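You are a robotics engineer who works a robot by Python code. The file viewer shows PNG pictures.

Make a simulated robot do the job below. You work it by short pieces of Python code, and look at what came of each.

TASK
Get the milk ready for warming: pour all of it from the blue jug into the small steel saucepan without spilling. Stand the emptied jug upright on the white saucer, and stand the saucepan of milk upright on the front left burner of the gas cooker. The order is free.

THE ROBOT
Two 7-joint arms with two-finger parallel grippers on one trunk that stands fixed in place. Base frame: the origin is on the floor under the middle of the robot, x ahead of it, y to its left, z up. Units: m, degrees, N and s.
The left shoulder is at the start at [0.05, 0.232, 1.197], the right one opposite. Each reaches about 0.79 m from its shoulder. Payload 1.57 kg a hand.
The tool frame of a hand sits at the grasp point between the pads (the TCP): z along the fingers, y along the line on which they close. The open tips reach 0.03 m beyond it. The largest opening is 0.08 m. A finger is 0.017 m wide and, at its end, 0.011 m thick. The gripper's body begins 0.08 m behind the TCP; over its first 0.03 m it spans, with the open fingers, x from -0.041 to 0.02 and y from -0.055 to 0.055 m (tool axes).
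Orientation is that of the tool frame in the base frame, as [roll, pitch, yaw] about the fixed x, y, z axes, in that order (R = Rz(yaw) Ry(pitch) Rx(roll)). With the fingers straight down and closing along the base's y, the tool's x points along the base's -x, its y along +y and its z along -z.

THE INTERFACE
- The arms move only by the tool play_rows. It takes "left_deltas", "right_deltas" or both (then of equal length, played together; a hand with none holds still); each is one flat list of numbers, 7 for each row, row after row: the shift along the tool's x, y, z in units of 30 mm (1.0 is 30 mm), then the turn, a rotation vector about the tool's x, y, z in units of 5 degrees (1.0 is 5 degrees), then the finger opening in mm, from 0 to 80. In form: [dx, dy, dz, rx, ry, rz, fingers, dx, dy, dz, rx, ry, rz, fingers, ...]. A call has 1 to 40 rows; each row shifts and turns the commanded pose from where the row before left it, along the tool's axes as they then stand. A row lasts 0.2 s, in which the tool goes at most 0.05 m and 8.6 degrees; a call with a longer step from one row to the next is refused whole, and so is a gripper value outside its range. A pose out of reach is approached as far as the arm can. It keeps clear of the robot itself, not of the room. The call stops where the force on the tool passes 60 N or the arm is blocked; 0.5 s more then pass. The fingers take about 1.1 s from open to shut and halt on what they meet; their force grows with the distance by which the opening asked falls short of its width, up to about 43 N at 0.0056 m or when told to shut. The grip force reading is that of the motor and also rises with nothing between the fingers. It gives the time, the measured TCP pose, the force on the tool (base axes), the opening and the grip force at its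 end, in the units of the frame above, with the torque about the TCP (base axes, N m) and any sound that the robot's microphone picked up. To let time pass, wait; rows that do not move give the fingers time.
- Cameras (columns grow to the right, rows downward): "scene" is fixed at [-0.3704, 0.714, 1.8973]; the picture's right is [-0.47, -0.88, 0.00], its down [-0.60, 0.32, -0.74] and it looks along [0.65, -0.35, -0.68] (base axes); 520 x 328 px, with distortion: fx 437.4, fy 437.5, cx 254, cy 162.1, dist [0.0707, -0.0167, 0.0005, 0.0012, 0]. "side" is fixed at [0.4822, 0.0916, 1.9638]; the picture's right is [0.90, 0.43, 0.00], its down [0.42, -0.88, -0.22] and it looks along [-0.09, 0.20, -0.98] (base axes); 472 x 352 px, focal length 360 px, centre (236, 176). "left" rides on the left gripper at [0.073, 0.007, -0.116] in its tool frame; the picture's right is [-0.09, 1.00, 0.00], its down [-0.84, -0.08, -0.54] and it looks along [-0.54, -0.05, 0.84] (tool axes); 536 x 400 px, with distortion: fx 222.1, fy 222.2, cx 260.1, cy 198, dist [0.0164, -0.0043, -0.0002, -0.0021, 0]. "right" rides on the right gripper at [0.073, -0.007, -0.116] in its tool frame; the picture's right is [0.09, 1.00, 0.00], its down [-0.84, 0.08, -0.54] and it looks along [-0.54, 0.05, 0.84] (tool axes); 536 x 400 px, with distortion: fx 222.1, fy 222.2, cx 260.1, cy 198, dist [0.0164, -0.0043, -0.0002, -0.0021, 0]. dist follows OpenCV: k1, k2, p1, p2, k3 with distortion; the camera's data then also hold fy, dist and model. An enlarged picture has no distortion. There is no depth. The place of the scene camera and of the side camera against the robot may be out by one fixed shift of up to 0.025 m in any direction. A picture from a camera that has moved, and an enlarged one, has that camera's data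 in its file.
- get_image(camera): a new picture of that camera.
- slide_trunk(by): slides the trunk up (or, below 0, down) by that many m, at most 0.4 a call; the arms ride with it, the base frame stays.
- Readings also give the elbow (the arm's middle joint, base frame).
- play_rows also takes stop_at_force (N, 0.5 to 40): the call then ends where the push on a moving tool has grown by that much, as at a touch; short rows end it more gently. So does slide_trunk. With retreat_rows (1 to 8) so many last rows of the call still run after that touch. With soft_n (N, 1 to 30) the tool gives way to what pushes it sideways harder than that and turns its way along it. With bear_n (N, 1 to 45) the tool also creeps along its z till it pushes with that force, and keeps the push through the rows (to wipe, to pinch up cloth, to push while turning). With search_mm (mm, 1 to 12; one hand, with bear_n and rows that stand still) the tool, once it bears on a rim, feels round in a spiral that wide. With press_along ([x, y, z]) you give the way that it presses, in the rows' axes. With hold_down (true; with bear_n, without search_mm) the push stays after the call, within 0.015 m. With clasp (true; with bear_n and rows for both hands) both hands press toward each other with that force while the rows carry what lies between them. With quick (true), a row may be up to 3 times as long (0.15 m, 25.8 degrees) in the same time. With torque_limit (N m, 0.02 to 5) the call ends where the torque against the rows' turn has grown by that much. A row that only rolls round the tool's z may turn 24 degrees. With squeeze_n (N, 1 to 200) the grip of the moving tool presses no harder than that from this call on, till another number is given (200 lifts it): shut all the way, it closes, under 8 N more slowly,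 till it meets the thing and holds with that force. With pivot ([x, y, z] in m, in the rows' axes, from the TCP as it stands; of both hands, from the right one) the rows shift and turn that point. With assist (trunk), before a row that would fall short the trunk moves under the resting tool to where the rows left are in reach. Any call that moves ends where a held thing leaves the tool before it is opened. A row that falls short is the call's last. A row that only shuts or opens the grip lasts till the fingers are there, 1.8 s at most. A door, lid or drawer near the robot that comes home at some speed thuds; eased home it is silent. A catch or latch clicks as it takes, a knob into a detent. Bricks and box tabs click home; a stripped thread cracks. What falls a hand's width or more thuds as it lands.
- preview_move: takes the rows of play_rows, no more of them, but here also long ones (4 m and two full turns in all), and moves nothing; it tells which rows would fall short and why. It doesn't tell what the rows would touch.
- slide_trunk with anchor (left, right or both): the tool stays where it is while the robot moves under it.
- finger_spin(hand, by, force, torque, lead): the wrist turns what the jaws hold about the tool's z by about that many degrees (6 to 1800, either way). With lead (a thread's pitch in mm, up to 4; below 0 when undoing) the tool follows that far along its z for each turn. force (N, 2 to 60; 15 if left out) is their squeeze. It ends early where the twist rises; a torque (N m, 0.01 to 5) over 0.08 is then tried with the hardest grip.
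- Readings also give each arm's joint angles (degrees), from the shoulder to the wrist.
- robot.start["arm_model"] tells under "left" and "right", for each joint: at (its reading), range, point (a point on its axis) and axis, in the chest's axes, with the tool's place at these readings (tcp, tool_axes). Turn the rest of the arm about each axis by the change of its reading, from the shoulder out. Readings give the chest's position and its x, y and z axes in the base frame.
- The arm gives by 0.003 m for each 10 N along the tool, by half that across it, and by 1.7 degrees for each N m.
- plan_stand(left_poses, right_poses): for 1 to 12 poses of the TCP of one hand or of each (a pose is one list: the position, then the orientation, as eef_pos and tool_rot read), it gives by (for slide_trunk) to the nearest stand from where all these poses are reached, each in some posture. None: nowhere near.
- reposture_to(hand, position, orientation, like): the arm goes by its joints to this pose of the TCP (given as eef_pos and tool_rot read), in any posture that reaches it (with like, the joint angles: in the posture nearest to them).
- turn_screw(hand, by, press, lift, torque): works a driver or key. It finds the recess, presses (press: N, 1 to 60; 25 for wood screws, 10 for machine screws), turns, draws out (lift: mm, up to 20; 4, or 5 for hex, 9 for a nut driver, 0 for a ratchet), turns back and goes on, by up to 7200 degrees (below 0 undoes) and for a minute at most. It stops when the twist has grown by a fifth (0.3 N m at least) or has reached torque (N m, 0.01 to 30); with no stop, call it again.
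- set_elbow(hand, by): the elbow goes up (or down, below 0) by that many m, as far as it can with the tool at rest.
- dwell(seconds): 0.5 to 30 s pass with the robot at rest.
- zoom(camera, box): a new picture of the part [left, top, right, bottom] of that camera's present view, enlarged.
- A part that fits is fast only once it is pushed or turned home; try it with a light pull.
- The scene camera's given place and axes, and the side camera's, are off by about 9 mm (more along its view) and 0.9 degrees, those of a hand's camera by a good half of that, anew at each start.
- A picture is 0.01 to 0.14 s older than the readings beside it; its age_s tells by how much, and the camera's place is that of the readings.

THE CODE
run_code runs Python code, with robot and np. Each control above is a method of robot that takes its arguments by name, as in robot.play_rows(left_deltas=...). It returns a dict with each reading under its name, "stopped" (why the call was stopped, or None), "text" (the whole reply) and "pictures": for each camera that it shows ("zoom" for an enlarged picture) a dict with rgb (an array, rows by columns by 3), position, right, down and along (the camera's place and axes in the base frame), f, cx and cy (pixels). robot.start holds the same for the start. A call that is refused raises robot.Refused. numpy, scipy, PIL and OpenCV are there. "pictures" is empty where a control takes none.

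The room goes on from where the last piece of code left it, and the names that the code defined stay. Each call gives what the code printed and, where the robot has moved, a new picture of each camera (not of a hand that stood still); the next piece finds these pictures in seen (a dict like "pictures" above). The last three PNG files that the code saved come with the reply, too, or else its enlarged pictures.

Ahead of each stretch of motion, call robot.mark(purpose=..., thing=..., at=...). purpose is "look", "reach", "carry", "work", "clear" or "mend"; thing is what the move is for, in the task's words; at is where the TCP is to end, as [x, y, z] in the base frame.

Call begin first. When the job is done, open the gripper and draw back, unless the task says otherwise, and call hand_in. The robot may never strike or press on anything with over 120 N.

Request:
begin()

```text
The code runs in /workdir/runs/start0.
clock: 0.0
left_eef_pos: [0.3491, 0.4244, 1.29]
left_tool_rot: [-179.9, 0.1, -179.9]
left_force: [0.9, 0.5, 0.7]
left_ft_torque: [-0.04, 0.01, 0.0]
left_opening: 0.0802
left_gripper_force: 0.0
left_joint angles: [-3.7, 133.4, 19.9, 80.8, 132.6, -107.0, 7.0]
left_elbow: [0.0824, 0.4399, 1.4007]
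right_eef_pos: [0.2798, 0.0505, 1.3533]
right_tool_rot: [180.0, 0.1, 180.0]
right_force: [0.7, -0.6, 0.4]
right_ft_torque: [0.01, 0.03, 0.0]
right_opening: 0.0799
right_gripper_force: 0.1
right_joint angles: [141.7, -3.2, -79.7, 62.2, -43.1, 115.2, -98.6]
right_elbow: [0.2302, -0.1948, 1.4275]
trunk travel left (down, up): [-0.365, 0.077]
chest position: [0.0002, -0.0009, 1.1969]
chest axes: [[1.0, 0.0004, 0.0], [-0.0004, 1.0, 0.0], [0.0, 0.0, 1.0]]
at 0 s; pictures: scene, right, left, side
```

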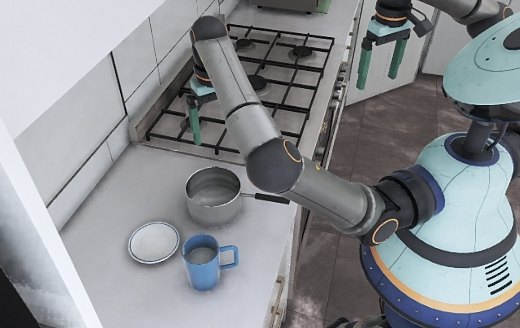

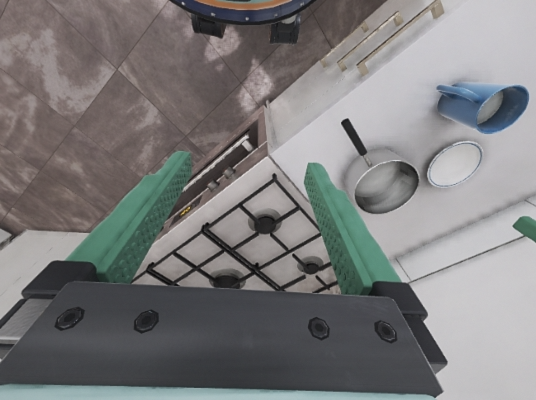

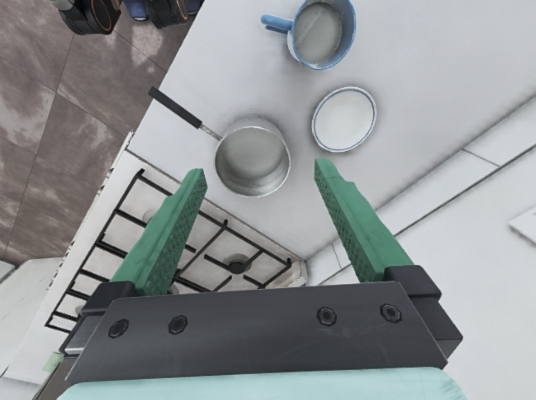

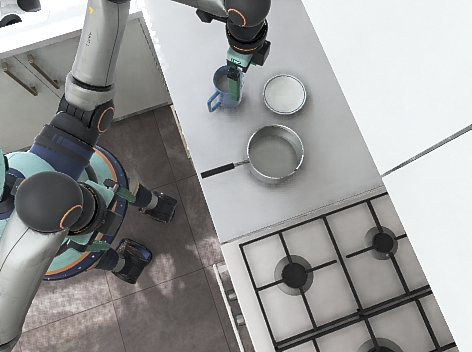

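```python
from PIL import Image
print({k:v for k,v in robot.start.items() if k not in('pictures',)})
for c,p in robot.start['pictures'].items():
    print(c,{k:(v if k!='rgb' else v.shape) for k,v in p.items()})
z1=robot.zoom(camera='scene',box=[110,150,310,310])
z2=robot.zoom(camera='side',box=[180,50,340,210])
z3=robot.zoom(camera='left',box=[220,0,400,160])
for z in (z1,z2,z3):
    print(z['text']); print({k:(v if k!='rgb' else v.shape) for k,v in z['pictures']['zoom'].items()})
```

```text
{'stopped': None, 'text': 'clock: 0.0\nleft_eef_pos: [0.3491, 0.4244, 1.29]\nleft_tool_rot: [-179.9, 0.1, -179.9]\nleft_force: [0.9, 0.5, 0.7]\nleft_ft_torque: [-0.04, 0.01, 0.0]\nleft_opening: 0.0802\nleft_gripper_force: 0.0\nleft_joint angles: [-3.7, 133.4, 19.9, 80.8, 132.6, -107.0, 7.0]\nleft_elbow: [0.0824, 0.4399, 1.4007]\nright_eef_pos: [0.2798, 0.0505, 1.3533]\nright_tool_rot: [180.0, 0.1, 180.0]\nright_force: [0.7, -0.6, 0.4]\nright_ft_torque: [0.01, 0.03, 0.0]\nright_opening: 0.0799\nright_gripper_force: 0.1\nright_joint angles: [141.7, -3.2, -79.7, 62.2, -43.1, 115.2, -98.6]\nright_elbow: [0.2302, -0.1948, 1.4275]\ntrunk travel left (down, up): [-0.365, 0.077]\nchest position: [0.0002, -0.0009, 1.1969]\nchest axes: [[1.0, 0.0004, 0.0], [-0.0004, 1.0, 0.0], [0.0, 0.0, 1.0]]', 'clock': 0.0, 'left_eef_pos': [0.3491, 0.4244, 1.29], 'left_tool_rot': [-179.9, 0.1, -179.9], 'left_force': [0.9, 0.5, 0.7], 'left_ft_torque': [-0.04, 0.01, 0.0], 'left_opening': 0.0802, 'left_gripper_force': 0.0, 'left_joint angles': [-3.7, 133.4, 19.9, 80.8, 132.6, -107.0, 7.0], 'left_elbow': [0.0824, 0.4399, 1.4007], 'right_eef_pos': [0.2798, 0.0505, 1.3533], 'right_tool_rot': [180.0, 0.1, 180.0], 'right_force': [0.7, -0.6, 0.4], 'right_ft_torque': [0.01, 0.03, 0.0], 'right_opening': 0.0799, 'right_gripper_force':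 0.1, 'right_joint angles': [141.7, -3.2, -79.7, 62.2, -43.1, 115.2, -98.6], 'right_elbow': [0.2302, -0.1948, 1.4275], 'trunk travel left (down, up)': [-0.365, 0.077], 'chest position': [0.0002, -0.0009, 1.1969], 'chest axes': [[1.0, 0.0004, 0.0], [-0.0004, 1.0, 0.0], [0.0, 0.0, 1.0]], 'arm_model': {'left': {'at': [-3.66, 133.41, 19.93, 80.75, 132.6, -107.01, 6.99], 'range': [[-66.0, 170.0], [-23.0, 147.0], [-147.0, 147.0], [2.0, 144.0], [-164.0, 164.0], [-115.0, 115.0], [-172.0, 172.0]], 'point': [[0.05, 0.1677, 0.0], [0.05, 0.2321, 0.0], [0.0539, 0.2963, 0.0606], [0.082, 0.4414, 0.2057], [0.1663, 0.446, 0.2455], [0.3501, 0.4238, 0.3027], [0.3503, 0.4238, 0.2477]], 'axis': [[0.0, -1.0, 0.0], [0.998, 0.0, -0.0638], [-0.0438, -0.7265, -0.6858], [0.2967, 0.646, -0.7033], [-0.9486, 0.1145, -0.295], [-0.1198, -0.9928, -0.0001], [-0.0026, 0.0002, 1.0]], 'slides': [False, False, False, False, False, False, False], 'tcp': [0.3507, 0.4238, 0.0927], 'tool_axes': [[-1.0, -0.0019, -0.0026], [-0.0019, 1.0, -0.0002], [0.0026, -0.0002, -1.0]]}, 'right': {'at': [141.66, -3.23, -79.67, 62.18, -43.11, 115.16, -98.56], 'range': [[-66.0, 170.0], [-23.0, 147.0], [-147.0, 147.0], [2.0, 144.0], [-164.0, 164.0], [-115.0, 115.0], [-172.0, 172.0]], 'point': [[0.05, -0.1677, 0.0], [0.05, -0.2321, 0.0], [0.1047, -0.2271, 0.0692], [0.2289, -0.1959, 0.232], [0.2537, -0.1224, 0.284], [0.2797, 0.051, 0.3664], [0.2798, 0.0511, 0.3114]], 'axis': [[0.0, -1.0, 0.0], [0.7844, 0.0, -0.6203], [0.6193, 0.0563, 0.7831], [-0.7654, -0.179, 0.6181], [0.1342, 0.895, 0.4254], [-0.9889, 0.1486, -0.0005], [0.0005, 0.0001, -1.0]], 'slides': [False, False, False, False, False, False, False], 'tcp': [0.2798, 0.0511, 0.1564], 'tool_axes': [[-1.0, -0.0003, -0.0005], [-0.0003, 1.0, 0.0001], [0.0005, 0.0001, -1.0]]}}}
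scene {'position': array([-0.3704,  0.714 ,  1.8973]), 'right': array([-0.4701, -0.8826,  0.    ]), 'down': array([-0.5965,  0.3176, -0.7371]), 'along': array([ 0.6506, -0.3465, -0.6758]), 'f': 437.4, 'cx': 254.0, 'cy': 162.1, 'fy': 437.5, 'dist': array([ 0.0707, -0.0167,  0.0005,  0.0012,  0.    ]), 'model': 'radial', 'age_s': 0.026, 'rgb': (328, 520, 3)}
right {'position': array([0.2062, 0.0442, 1.4689]), 'right': array([-9.190e-02,  9.958e-01, -9.000e-04]), 'down': array([0.8361, 0.0776, 0.5432]), 'along': array([ 0.5409,  0.0492, -0.8397]), 'f': 222.1, 'cx': 260.1, 'cy': 198.0, 'fy': 222.2, 'dist': array([ 0.0164, -0.0043, -0.0002, -0.0021,  0.    ]), 'model': 'radial', 'age_s': 0.053, 'rgb': (400, 536, 3)}
left {'position': array([0.2763, 0.4304, 1.4053]), 'right': array([ 9.00e-02,  9.96e-01, -6.00e-04]), 'down': array([ 0.8352, -0.0751,  0.5448]), 'along': array([ 0.5425, -0.0496, -0.8386]), 'f': 222.1, 'cx': 260.1, 'cy': 198.0, 'fy': 222.2, 'dist': array([ 0.0164, -0.0043, -0.0002, -0.0021,  0.    ]), 'model': 'radial', 'age_s': 0.024, 'rgb': (400, 536, 3)}
side {'position': array([0.4822, 0.0916, 1.9638]), 'right': array([0.9013, 0.4331, 0.    ]), 'down': array([ 0.4228, -0.8798, -0.2172]), 'along': array([-0.0941,  0.1957, -0.9761]), 'f': 360.4, 'cx': 236.0, 'cy': 176.0, 'age_s': 0.037, 'rgb': (352, 472, 3)}
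2.06 times; it has an f, cx and cy of its own
{'position': array([-0.3704,  0.714 ,  1.8973]), 'right': array([-0.4701, -0.8826,  0.    ]), 'down': array([-0.5965,  0.3176, -0.7371]), 'along': array([ 0.6506, -0.3465, -0.6758]), 'f': 902.5, 'cx': 349.9, 'cy': 24.9, 'age_s': 0.026, 'rgb': (327, 520, 3)}
2.20 times; it has an f, cx and cy of its own
{'position': array([0.4822, 0.0916, 1.9638]), 'right': array([0.9013, 0.4331, 0.    ]), 'down': array([ 0.4228, -0.8798, -0.2172]), 'along': array([-0.0941,  0.1957, -0.9761]), 'f': 792.9, 'cx': 183.2, 'cy': 277.2, 'age_s': 0.037, 'rgb': (352, 472, 3)}
2.50 times; it has an f, cx and cy of its own
{'position': array([0.2763, 0.4304, 1.4053]), 'right': array([ 9.00e-02,  9.96e-01, -6.00e-04]), 'down': array([ 0.8352, -0.0751,  0.5448]), 'along': array([ 0.5425, -0.0496, -0.8386]), 'f': 555.9, 'cx': 143.2, 'cy': 490.3, 'age_s': 0.024, 'rgb': (396, 536, 3)}
at 0 s; pictures: 002_zoom.png, 003_zoom.png, 004_zoom.png
```

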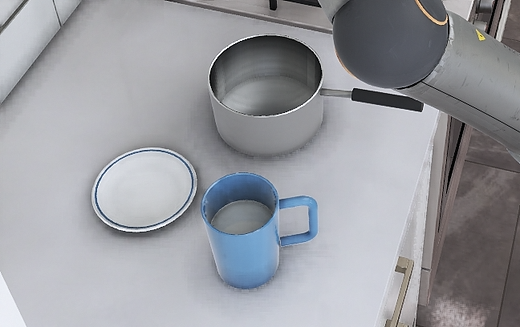

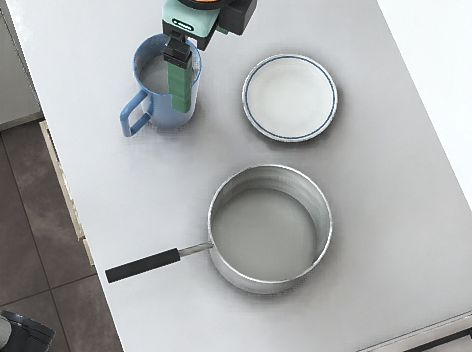

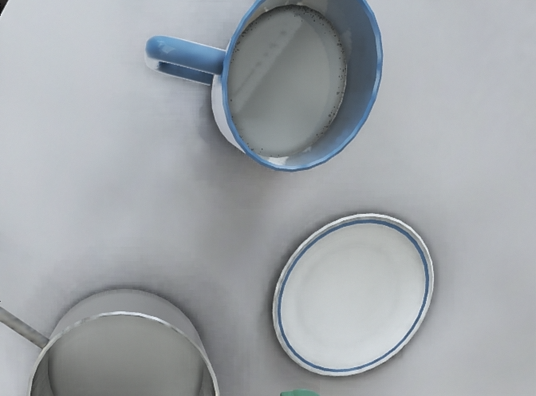

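```python
import cv2
from PIL import ImageDraw
Z={}
def zoom(name,cam,box,scale=2,grid=True):
    p=robot.zoom(camera=cam,box=box)['pictures']['zoom']; Z[name]=p
    save(p,name,scale,grid); return p
def save(p,name,scale=2,grid=True,pts=None,lines=None):
    im=Image.fromarray(p['rgb']); w,h=im.size
    im=im.resize((w*scale,h*scale),Image.BICUBIC); d=ImageDraw.Draw(im)
    if grid:
        for x in range(0,w,50):
            d.line([(x*scale,0),(x*scale,8)],fill='red'); d.text((x*scale+2,8),str(x),fill='red')
        for y in range(0,h,50):
            d.line([(0,y*scale),(8,y*scale)],fill='red'); d.text((10,y*scale-4),str(y),fill='red')
    if pts is not None:
        for q in pts:
            u,v=(proj(p,q)+0)*scale; d.ellipse([u-1.2,v-1.2,u+1.2,v+1.2],fill='red')
    if lines is not None:
        for L in lines:
            d.line([tuple(proj(p,q)*scale) for q in L],fill='red')
    im.save(name+'.png')
def K(p): return np.array([[p['f'],0,p['cx']],[0,p.get('fy',p['f']),p['cy']],[0,0,1.]])
def Rc(p): return np.array([p['right'],p['down'],p['along']])
def proj(p,X):
    c=Rc(p)@(np.array(X,float)-p['position'])
    if 'dist' in p:
        return cv2.projectPoints(c.reshape(1,3),np.zeros(3),np.zeros(3),K(p),np.array(p['dist']))[0].ravel()
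    return (K(p)@(c/c[2]))[:2]
def ray(p,uv):
    if 'dist' in p:
        n=cv2.undistortPoints(np.array(uv,float).reshape(1,1,2),K(p),np.array(p['dist'])).ravel()
    else: n=[(uv[0]-p['cx'])/p['f'],(uv[1]-p['cy'])/p.get('fy',p['f'])]
    d=Rc(p).T@np.array([n[0],n[1],1.]); return np.array(p['position']),d/np.linalg.norm(d)
def onz(p,uv,z):
    o,d=ray(p,uv); return o+d*(z-o[2])/d[2]
def tri(obs):
    A=np.zeros((3,3));b=np.zeros(3);R=[]
    for p,uv in obs:
        o,d=ray(p,uv);M=np.eye(3)-np.outer(d,d);A+=M;b+=M@o;R.append((M,o))
    X=np.linalg.solve(A,b);return X,[round(float(np.linalg.norm(M@(X-o))),4) for M,o in R]
np.set_printoptions(precision=4,suppress=True)
zoom('jug_scene','scene',[170,225,250,300]);
zoom('jug_left','left',[255,0,365,80]);
zoom('jug_right','right',[430,65,535,145]);
```

```text
at 0 s; pictures: jug_scene.png, jug_left.png, jug_right.png
```

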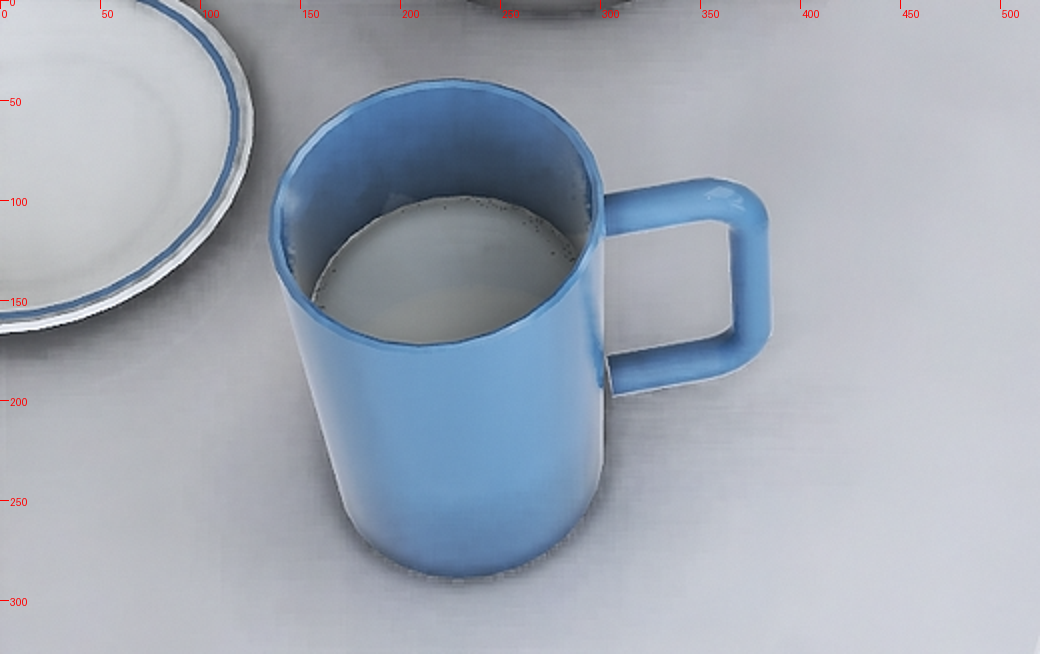

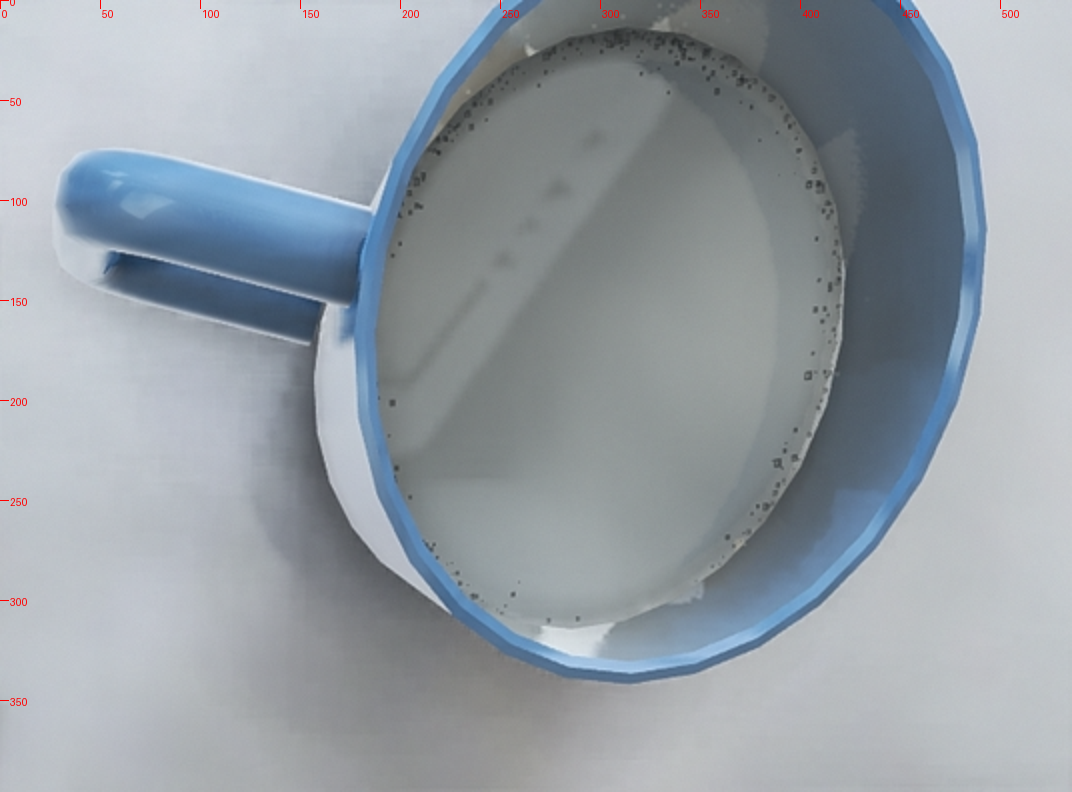

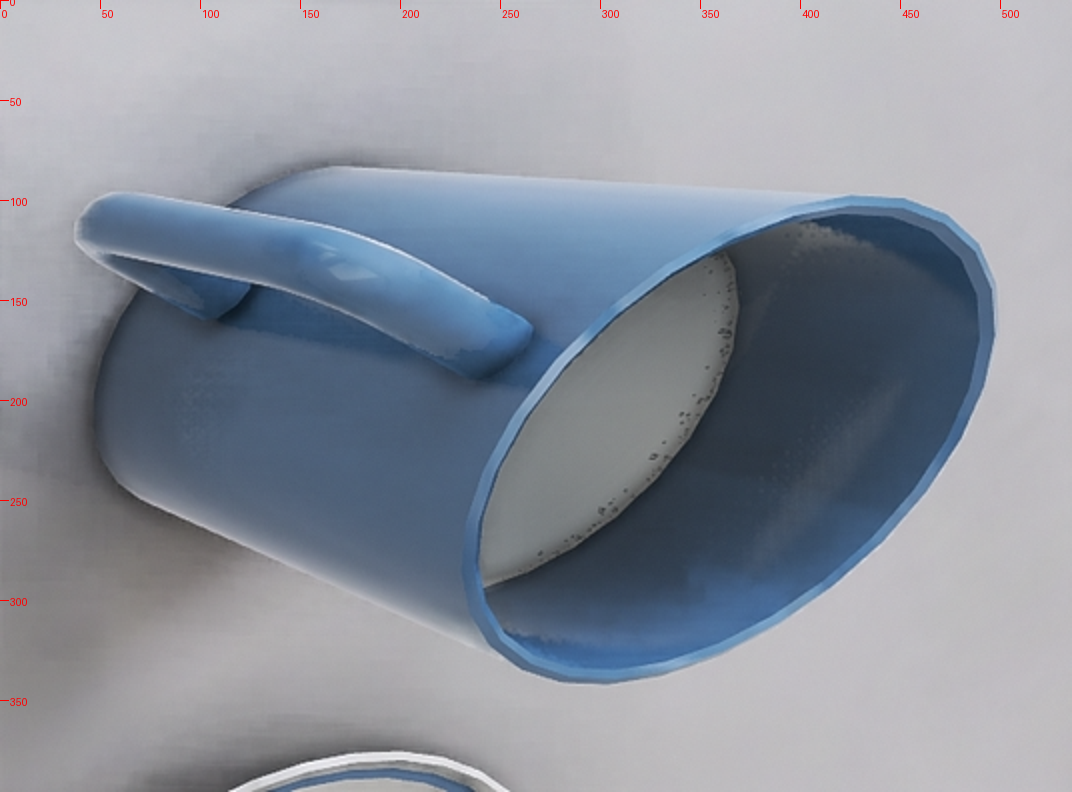

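```python
zoom('pan_scene','scene',[175,155,300,235]);
zoom('pan_left','left',[140,80,300,205]);
zoom('pan_right','right',[325,110,445,220]);
```

```text
at 0 s; pictures: pan_scene.png, pan_left.png, pan_right.png
```

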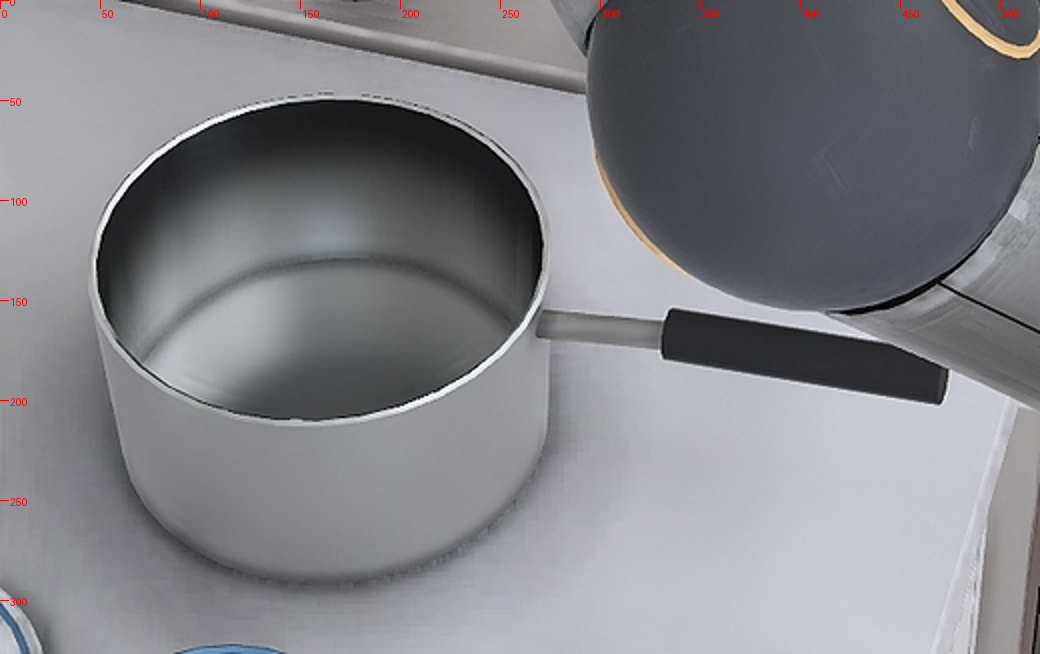

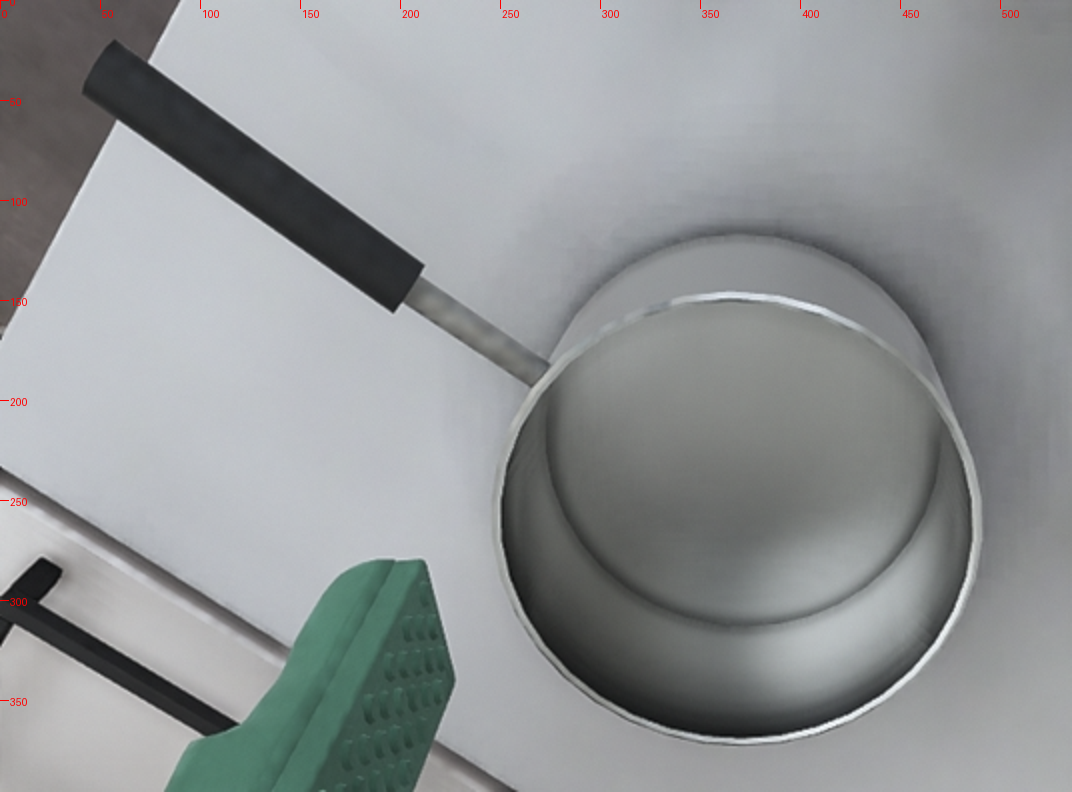

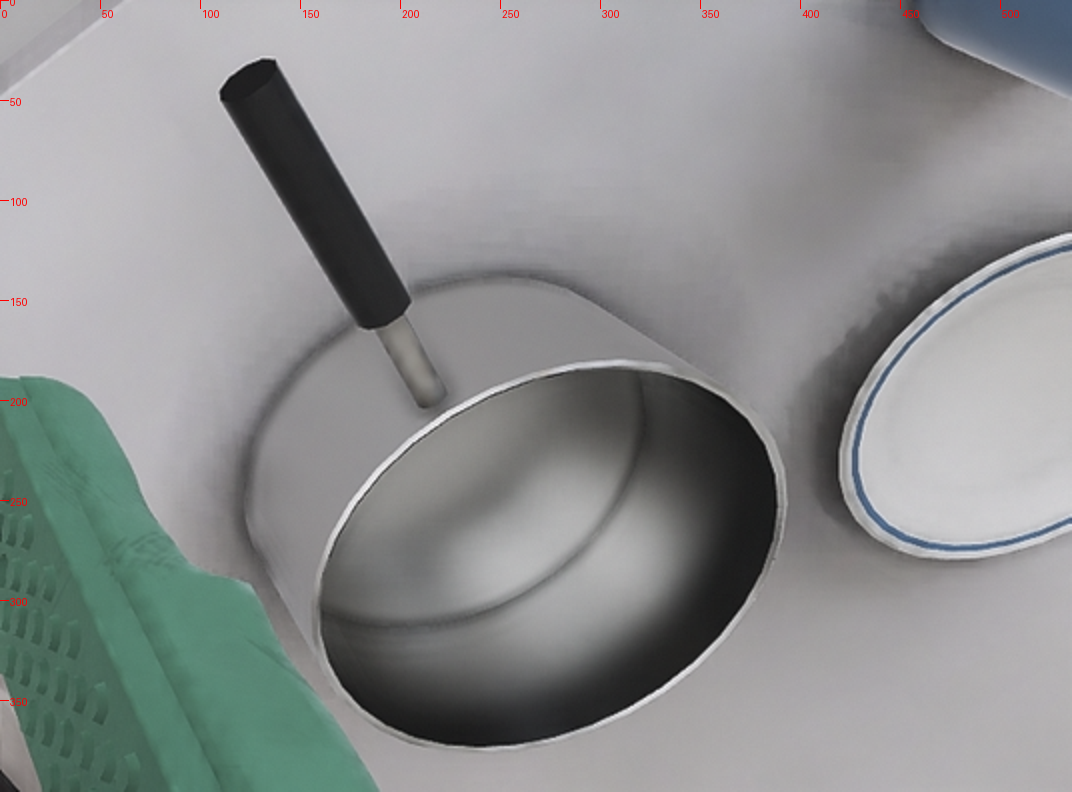

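```python
zoom('pan_side','side',[195,110,315,200]);
zoom('hob_side','side',[210,180,440,352]);
zoom('hob_right','right',[170,160,350,295]);
```

```text
at 0 s; pictures: pan_side.png, hob_side.png, hob_right.png
```

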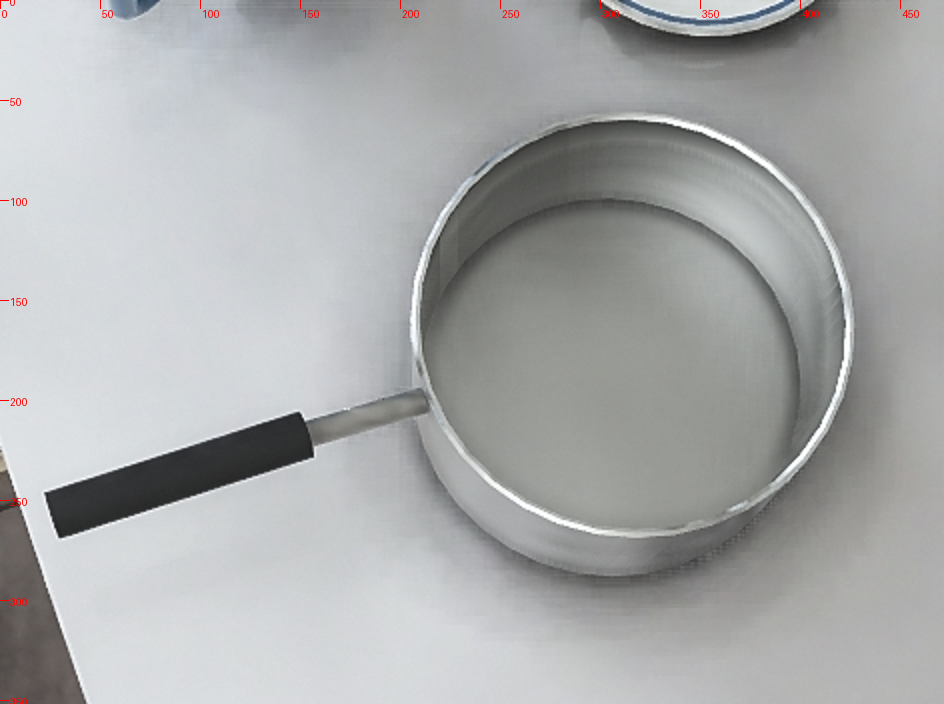

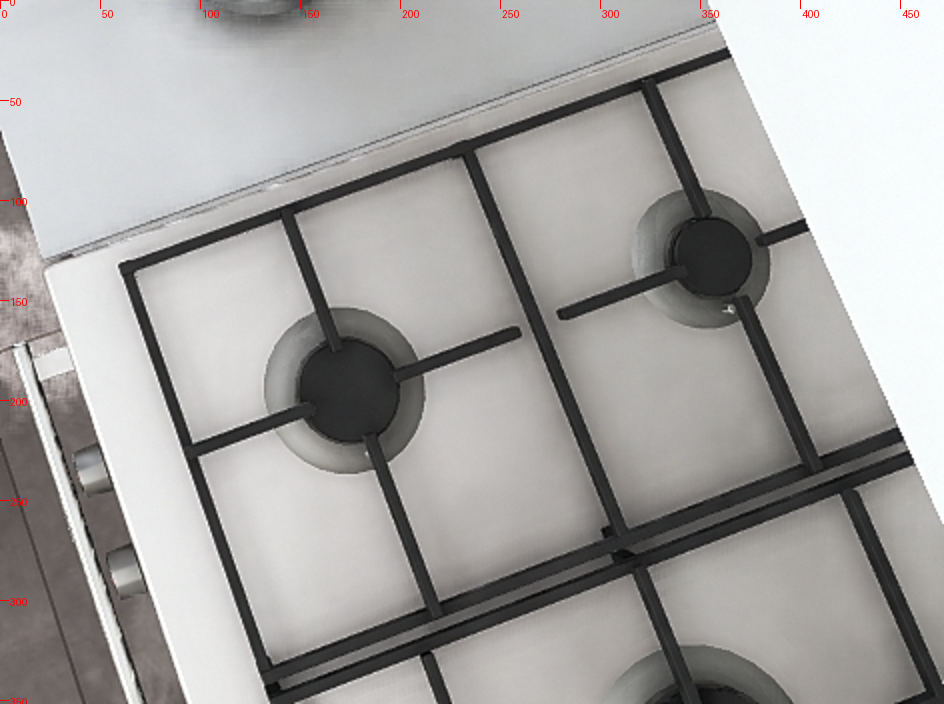

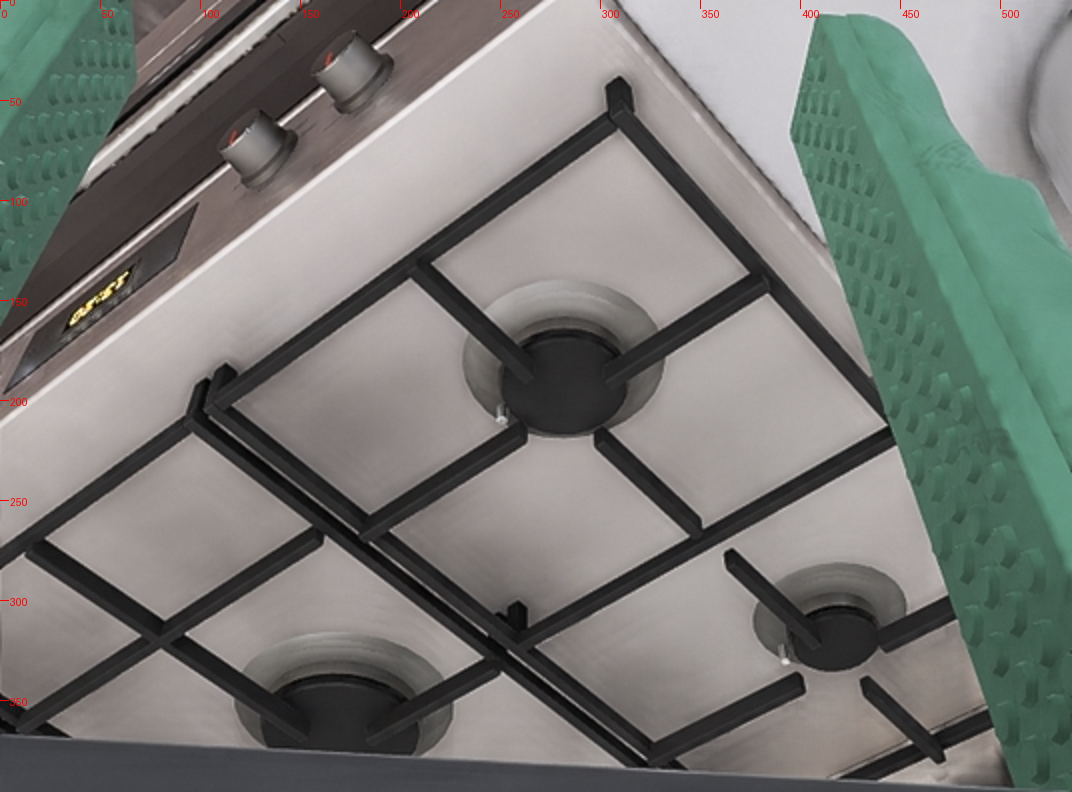

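```python
zoom('hob_scene','scene',[130,20,350,175]);
zoom('hob_left','left',[100,150,310,300]);
zoom('sau_side','side',[200,55,315,125]);
```

```text
at 0 s; pictures: hob_scene.png, hob_left.png, sau_side.png
```

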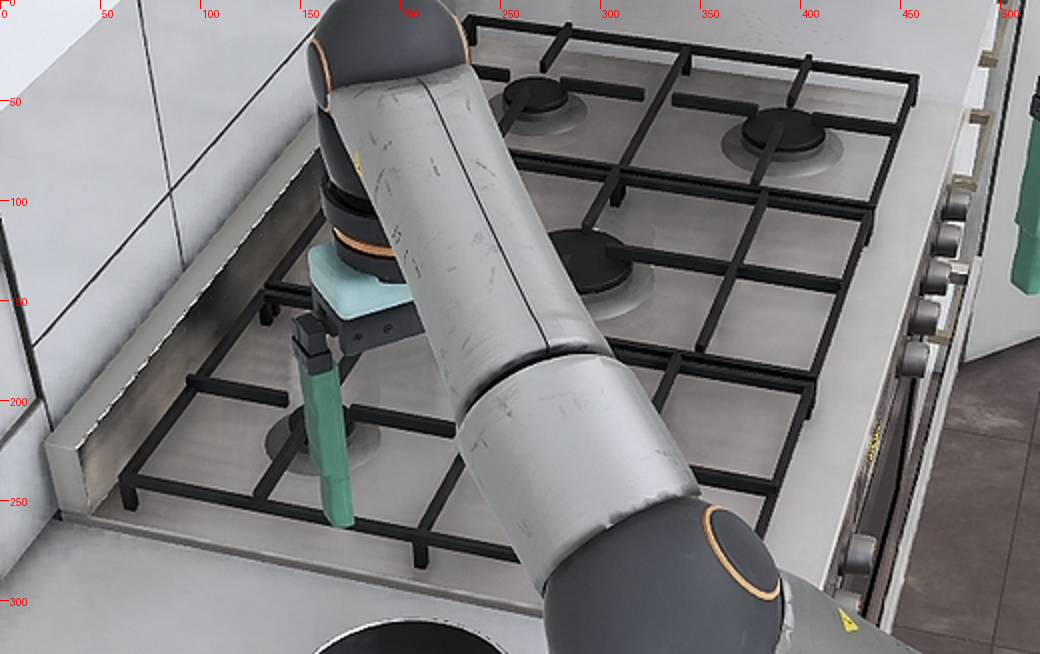

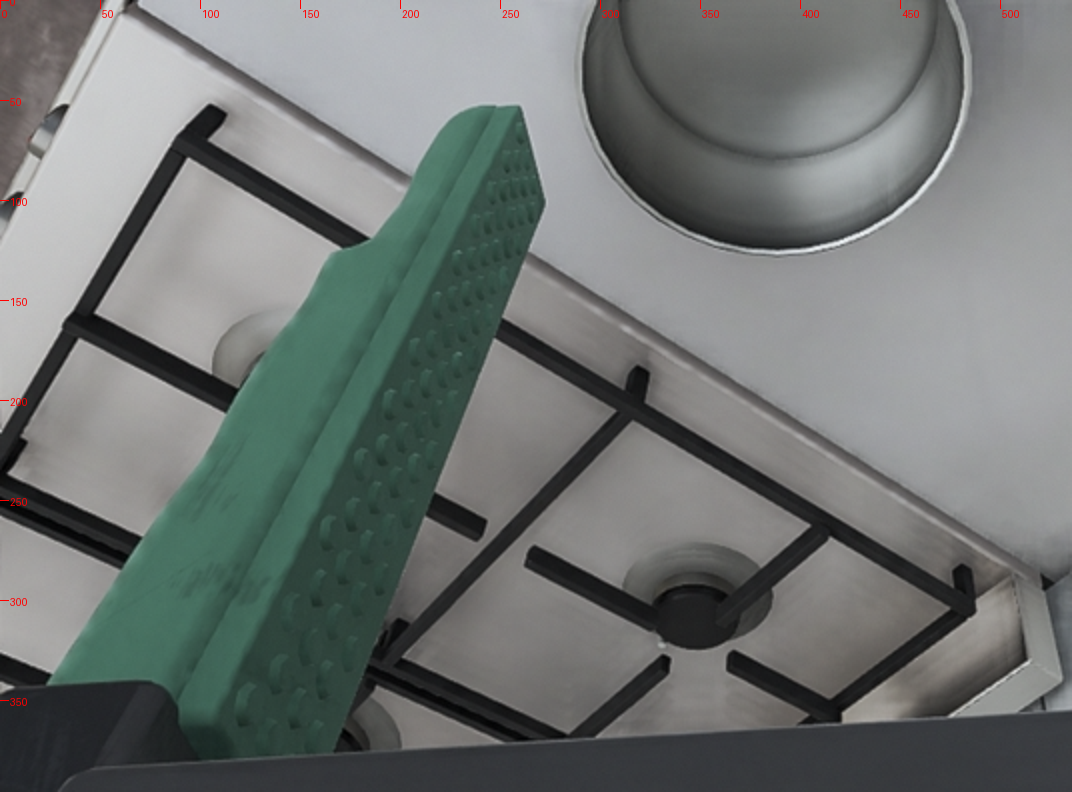

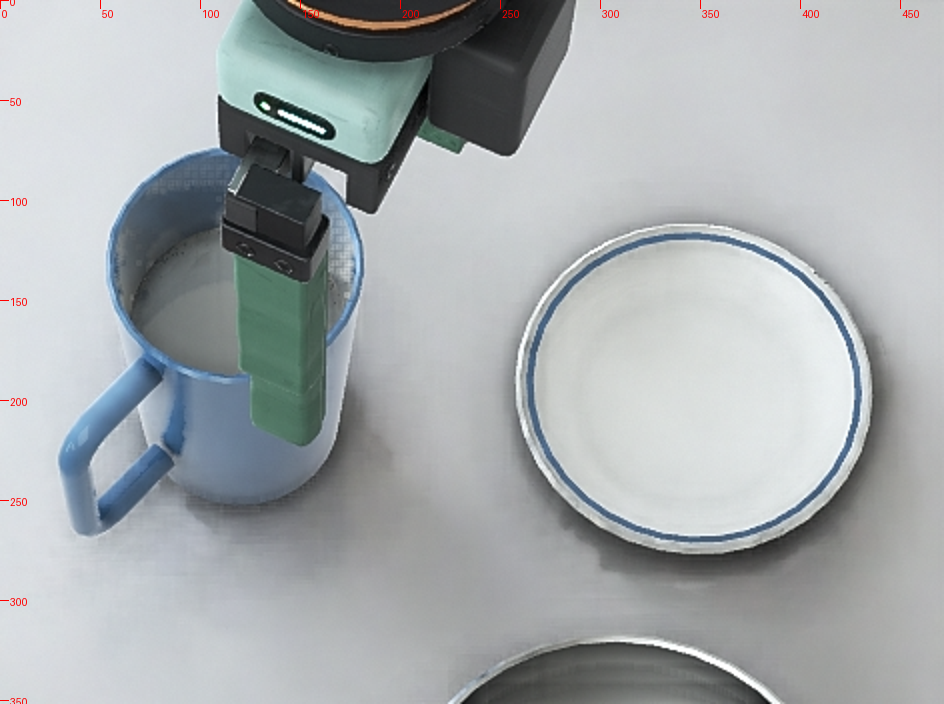

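```python
zoom('sau_scene','scene',[115,210,195,275]);
zoom('sau_left','left',[300,78,390,160]);
zoom('sau_right','right',[415,130,495,195]);
```

```text
at 0 s; pictures: sau_scene.png, sau_left.png, sau_right.png
```

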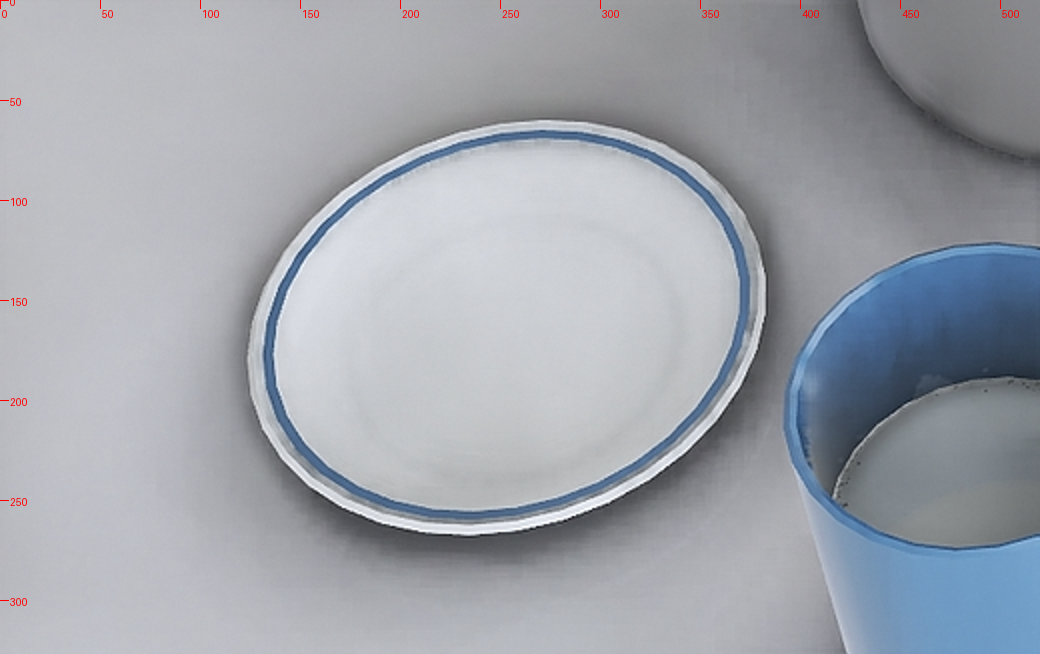

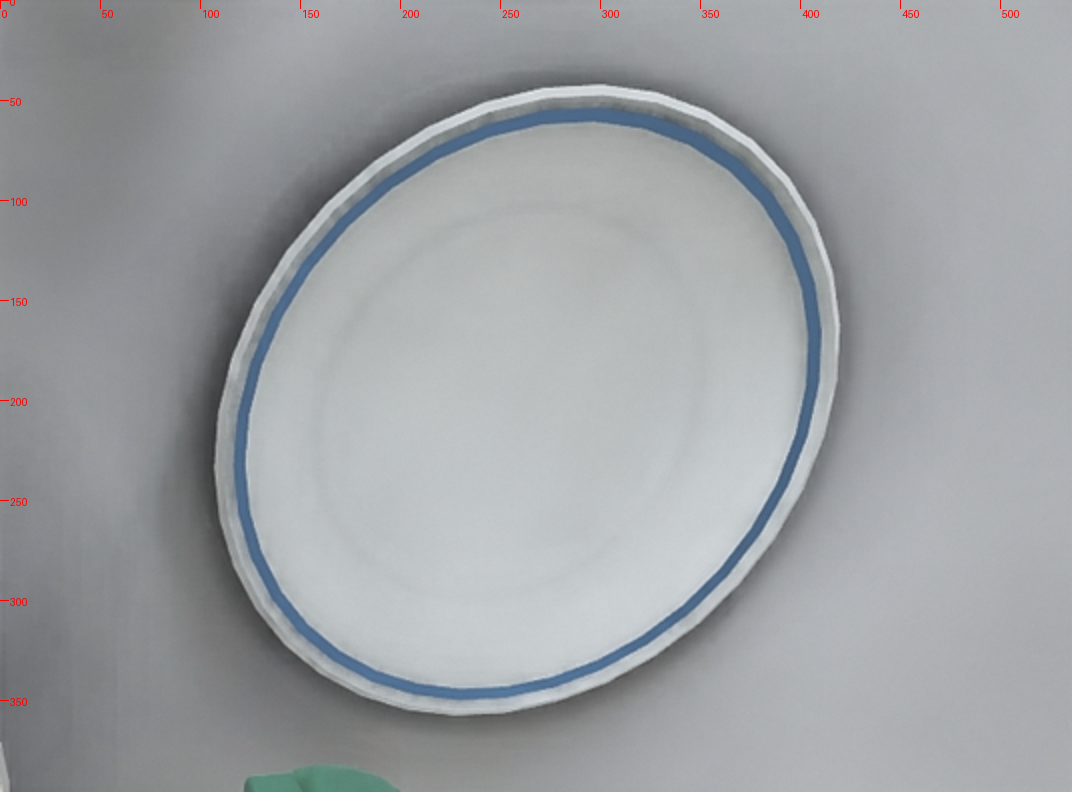

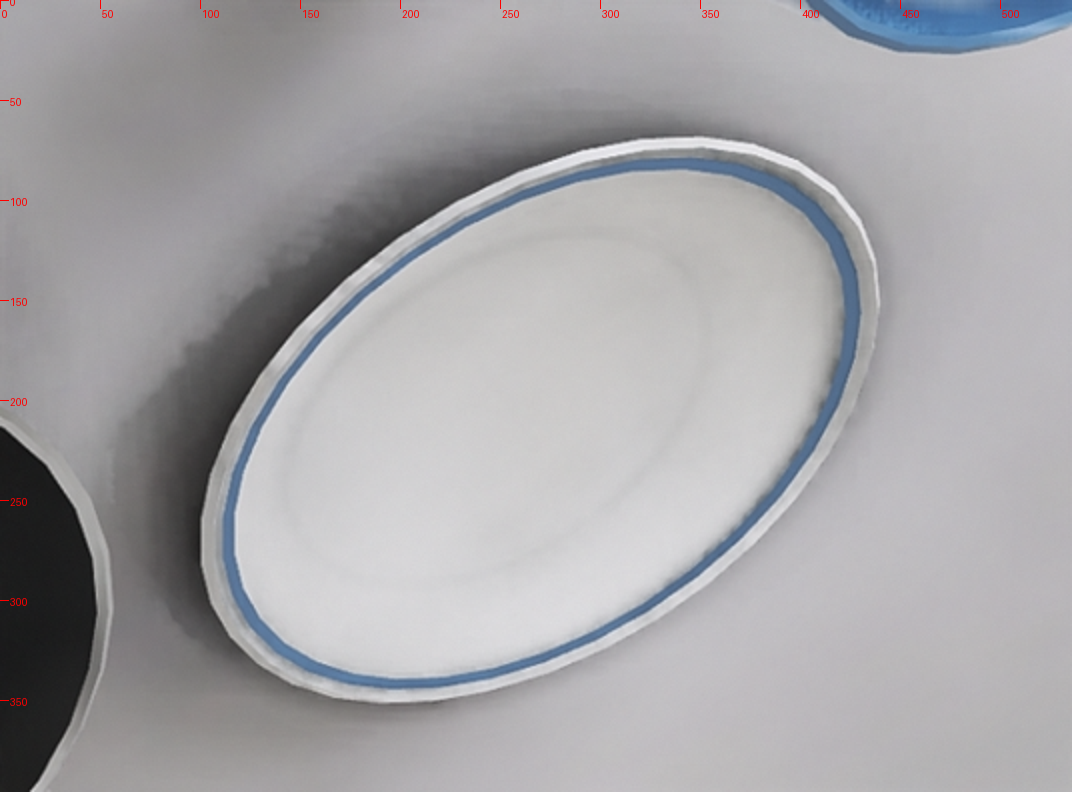

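```python
from scipy.optimize import least_squares
from scipy.spatial.transform import Rotation as Rot, Slerp
circ={
'jug':{'jug_scene':[(270,232),(282,185),(300,147),(345,106),(400,85),(450,78),(510,87),(560,117),(592,160),(605,210),(590,265),(545,312),(490,341),(430,351),(365,342),(310,313),(280,275)],
'jug_left':[(496,0),(440,75),(395,158),(367,240),(355,330),(358,420),(378,500),(410,565),(455,619),(510,658),(570,678),(632,684),(695,673),(760,646),(820,605),(875,549),(922,483),(958,403),(980,318),(987,230),(978,145),(950,66),(910,0)],
'jug_right':[(462,570),(470,500),(510,413),(560,350),(610,303),(665,263),(730,229),(795,205),(855,195),(905,198),(950,213),(982,245),(997,290),(995,340),(965,440),(925,497),(885,545),(830,592),(780,624),(720,656),(660,677),(605,684),(560,681),(515,665),(483,637),(466,605)],
'sau_side':[(107,265),(118,215),(150,175),(190,153),(340,195),(360,235),(364,270),(352,315),(230,382),(180,375),(140,352),(115,310)]},
'pan':{'pan_scene':[(90,270),(105,210),(150,155),(220,114),(330,93),(420,106),(490,143),(535,195),(550,250),(535,315),(490,366),(410,410),(310,426),(220,413),(150,378),(105,325)],
'pan_left':[(494,520),(510,430),(550,366),(620,319),(730,292),(820,307),(900,355),(955,425),(982,520),(965,610),(910,685),(830,732),(745,745),(650,729),(570,680),(515,605)],
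'pan_right':[(312,620),(325,540),(370,470),(440,408),(520,373),(610,359),(690,372),(750,407),(780,455),(787,505),(770,580),(720,655),(650,708),(570,740),(490,751),(410,742),(350,707),(320,665)],
'pan_side':[(411,320),(425,240),(470,175),(540,129),(625,114),(710,129),(780,170),(835,240),(854,325),(835,420),(790,480),(720,523),(635,539),(550,523),(480,480),(430,405)]},
'sau':{'sau_scene':[(268,355),(285,285),(330,220),(400,172),(470,143),(545,134),(620,144),(690,183),(730,235),(745,295),(730,365),(685,428),(620,475),(550,503),(470,516),(390,505),(320,468),(280,412)],
'sau_left':[(240,460),(252,375),(280,310),(340,228),(435,155),(510,125),(590,114),(670,131),(740,172),(790,240),(814,335),(802,425),(760,525),(690,607),(600,665),(530,688),(470,694),(380,678),(305,630),(258,555)],
'sau_right':[(228,530),(245,455),(290,378),(360,298),(460,226),(570,180),(680,164),(760,178),(820,220),(851,295),(838,385),(790,475),(720,550),(630,620),(520,665),(410,684),(320,671),(260,630),(233,580)],
'sau_side':[(530,385),(545,320),(590,268),(640,244),(695,236),(760,249),(815,288),(848,340),(858,395),(840,460),(795,511),(745,533),(695,540),(630,526),(575,490),(540,440)]}}
pts={'hend':{'pan_scene':(944,381),'pan_left':(98,66),'pan_right':(248,79),'pan_side':(52,515)},
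'hstart':{'pan_scene':(667,334),'pan_left':(409,289),'pan_right':(384,310),'pan_side':(307,435)},
'G1':{'hob_side':(127,268),'hob_right':(620,118),'hob_left':(180,147)},
'G2':{'hob_side':(466,149),'hob_left':(632,411),'hob_scene':(420,535)},
'G3':{'hob_side':(192,453),'hob_right':(415,268),'hob_left':(72,325)},
'G4':{'hob_side':(648,84),'hob_left':(826,531),'hob_scene':(259,497)},
'G5':{'hob_left':(968,610),'hob_scene':(126,476)},
'G6':{'hob_side':(518,331),'hob_right':(698,530),'hob_left':(483,533)},
'G7':{'hob_side':(560,315),'hob_right':(730,558),'hob_left':(529,559)},
'G8':{'hob_side':(268,675),'hob_right':(212,408),'hob_scene':(812,386)}}
cams=['scene','side','left','right']
def camof(n): return n.split('_')[1]
def corr(p,e):
    # e: shift in camera axes, rotation in camera axes
    q=dict(p); R=Rc(p); q['position']=np.array(p['position'])+R.T@e[:3]
    R2=(R.T@Rot.from_rotvec(e[3:]).as_matrix()).T
    q['right'],q['down'],q['along']=R2; return q
PX=lambda uv:np.array(uv,float)/2
def rays(p,uvs):
    uvs=np.array(uvs,float)/2
    n=np.c_[(uvs[:,0]-p['cx'])/p['f'],(uvs[:,1]-p['cy'])/p['f'],np.ones(len(uvs))]
    return n@Rc(p)
def circ_res(p,uvs,c):
    d=rays(p,uvs); t=(c[2]-p['position'][2])/d[:,2]; X=p['position']+d*t[:,None]
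    return np.linalg.norm(X[:,:2]-c[:2],axis=1)-c[3]
x0=[np.zeros(24)]
for k,v in circ.items():
    X,_=tri([(Z[n],PX(np.mean(u,0))) for n,u in v.items()]); x0.append(np.r_[X,0.06]); print(k,X,_)
for k,v in pts.items():
    X,_=tri([(Z[n],PX(u)) for n,u in v.items()]); x0.append(X); print(k,X,_)
x0=np.concatenate(x0)
def res(x,verbose=False):
    E={c:x[6*i:6*i+6] for i,c in enumerate(cams)}; r=[]
    for c in cams:
        s=(0.014,np.radians(0.6)) if c in('scene','side') else (0.003,np.radians(0.35))
        r+=list(E[c][:3]/s[0])+list(E[c][3:]/s[1])
    i=24
    for k,v in circ.items():
        c=x[i:i+4];i+=4
        if verbose: print(k,c)
        for n,u in v.items():
            rr=circ_res(corr(Z[n],E[camof(n)]),u,c); r+=list(rr/0.001)
            if verbose: print('   ',n,np.sqrt(np.mean(rr**2)).round(4))
    gz=[]
    for k,v in pts.items():
        X=x[i:i+3];i+=3; ee=[]
        if k[0]=='G': gz.append(X[2])
        for n,u in v.items():
            p=corr(Z[n],E[camof(n)]); e=(proj(p,X)-PX(u))/p['f']*((X-p['position'])@p['along']); r+=list(e/0.0012); ee.append(np.linalg.norm(e))
        if verbose: print(k,X,np.array(ee))
    r+=list((np.array(gz)-np.mean(gz))/0.001)
    if verbose:
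        for c in cams: print(c,E[c][:3],np.degrees(E[c][3:]))
    return np.array(r)
s=least_squares(res,x0); res(s.x,True)
E={c:s.x[6*i:6*i+6] for i,c in enumerate(cams)}
cov=np.linalg.inv(s.jac.T@s.jac); print(np.sqrt(np.diag(cov))[24:42])
```

```text
jug [0.2581 0.5223 1.0163] [0.0059, 0.0113, 0.0058, 0.0124]
pan [0.462  0.3971 0.983 ] [0.0087, 0.0014, 0.0078, 0.0055]
sau [0.4122 0.6022 0.911 ] [0.0082, 0.0033, 0.0072, 0.0083]
hend [0.3083 0.2398 0.9912] [0.0031, 0.0048, 0.0083, 0.0083]
hstart [0.3761 0.3078 0.9843] [0.0046, 0.0032, 0.0086, 0.0077]
G1 [0.4866 0.1174 0.9396] [0.008, 0.0085, 0.0055]
G2 [0.659  0.3004 0.9511] [0.0047, 0.0018, 0.006]
G3 [0.5761 0.0276 0.9447] [0.0073, 0.0088, 0.0057]
G4 [0.7546 0.3953 0.9546] [0.0044, 0.0039, 0.0081]
G5 [0.876  0.476  0.9186] [0.0065, 0.0065]
G6 [0.7414 0.1947 0.9433] [0.007, 0.0088, 0.0047]
G7 [0.7627 0.2166 0.9439] [0.0069, 0.0088, 0.0052]
G8 [ 0.6717 -0.0726  0.9565] [0.0056, 0.0104, 0.0072]
jug [0.257  0.5223 1.0073 0.0459]
    jug_scene 0.0005
    jug_left 0.0002
    jug_right 0.0003
    sau_side 0.0005
pan [0.4688 0.3948 0.9715 0.0817]
    pan_scene 0.0007
    pan_left 0.0006
    pan_right 0.0011
    pan_side 0.0005
sau [0.4157 0.6019 0.9009 0.064 ]
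    sau_scene 0.0004
    sau_left 0.0002
    sau_right 0.0005
    sau_side 0.0003
hend [0.3093 0.2357 0.9775] [0.0006 0.0001 0.0002 0.0004]
hstart [0.3785 0.3046 0.9697] [0.     0.0004 0.0002 0.0003]
G1 [0.4932 0.1105 0.9255] [0.0005 0.0005 0.    ]
G2 [0.6741 0.2919 0.9243] [0.002  0.0012 0.0015]
G3 [0.5867 0.0173 0.9266] [0.0011 0.0006 0.0017]
G4 [0.7744 0.3898 0.9254] [0.0006 0.0012 0.001 ]
G5 [0.8505 0.4739 0.9254] [0.0009 0.0009]
G6 [0.7564 0.1894 0.9258] [0.0003 0.0006 0.0002]
G7 [0.7787 0.2119 0.926 ] [0.0004 0.0005 0.0011]
G8 [ 0.6908 -0.0884  0.9259] [0.0009 0.0001 0.001 ]
scene [-0.0058  0.0032  0.0114] [-0.3676  0.4958 -0.0843]
side [ 0.0008  0.0046 -0.0122] [-0.556   0.2347  0.018 ]
left [-0.0016 -0.0023 -0.0009] [0.2185 0.0446 0.0546]
right [0.0013 0.002  0.0008] [ 0.2705 -0.1452 -0.1336]
[0.0026 0.0034 0.0045 0.0004 0.0032 0.0028 0.0048 0.0007 0.0033 0.0041
 0.0054 0.0006 0.0026 0.0025 0.0048 0.0028 0.0026 0.0049]
at 0 s; pictures: none, as the robot has not moved
```

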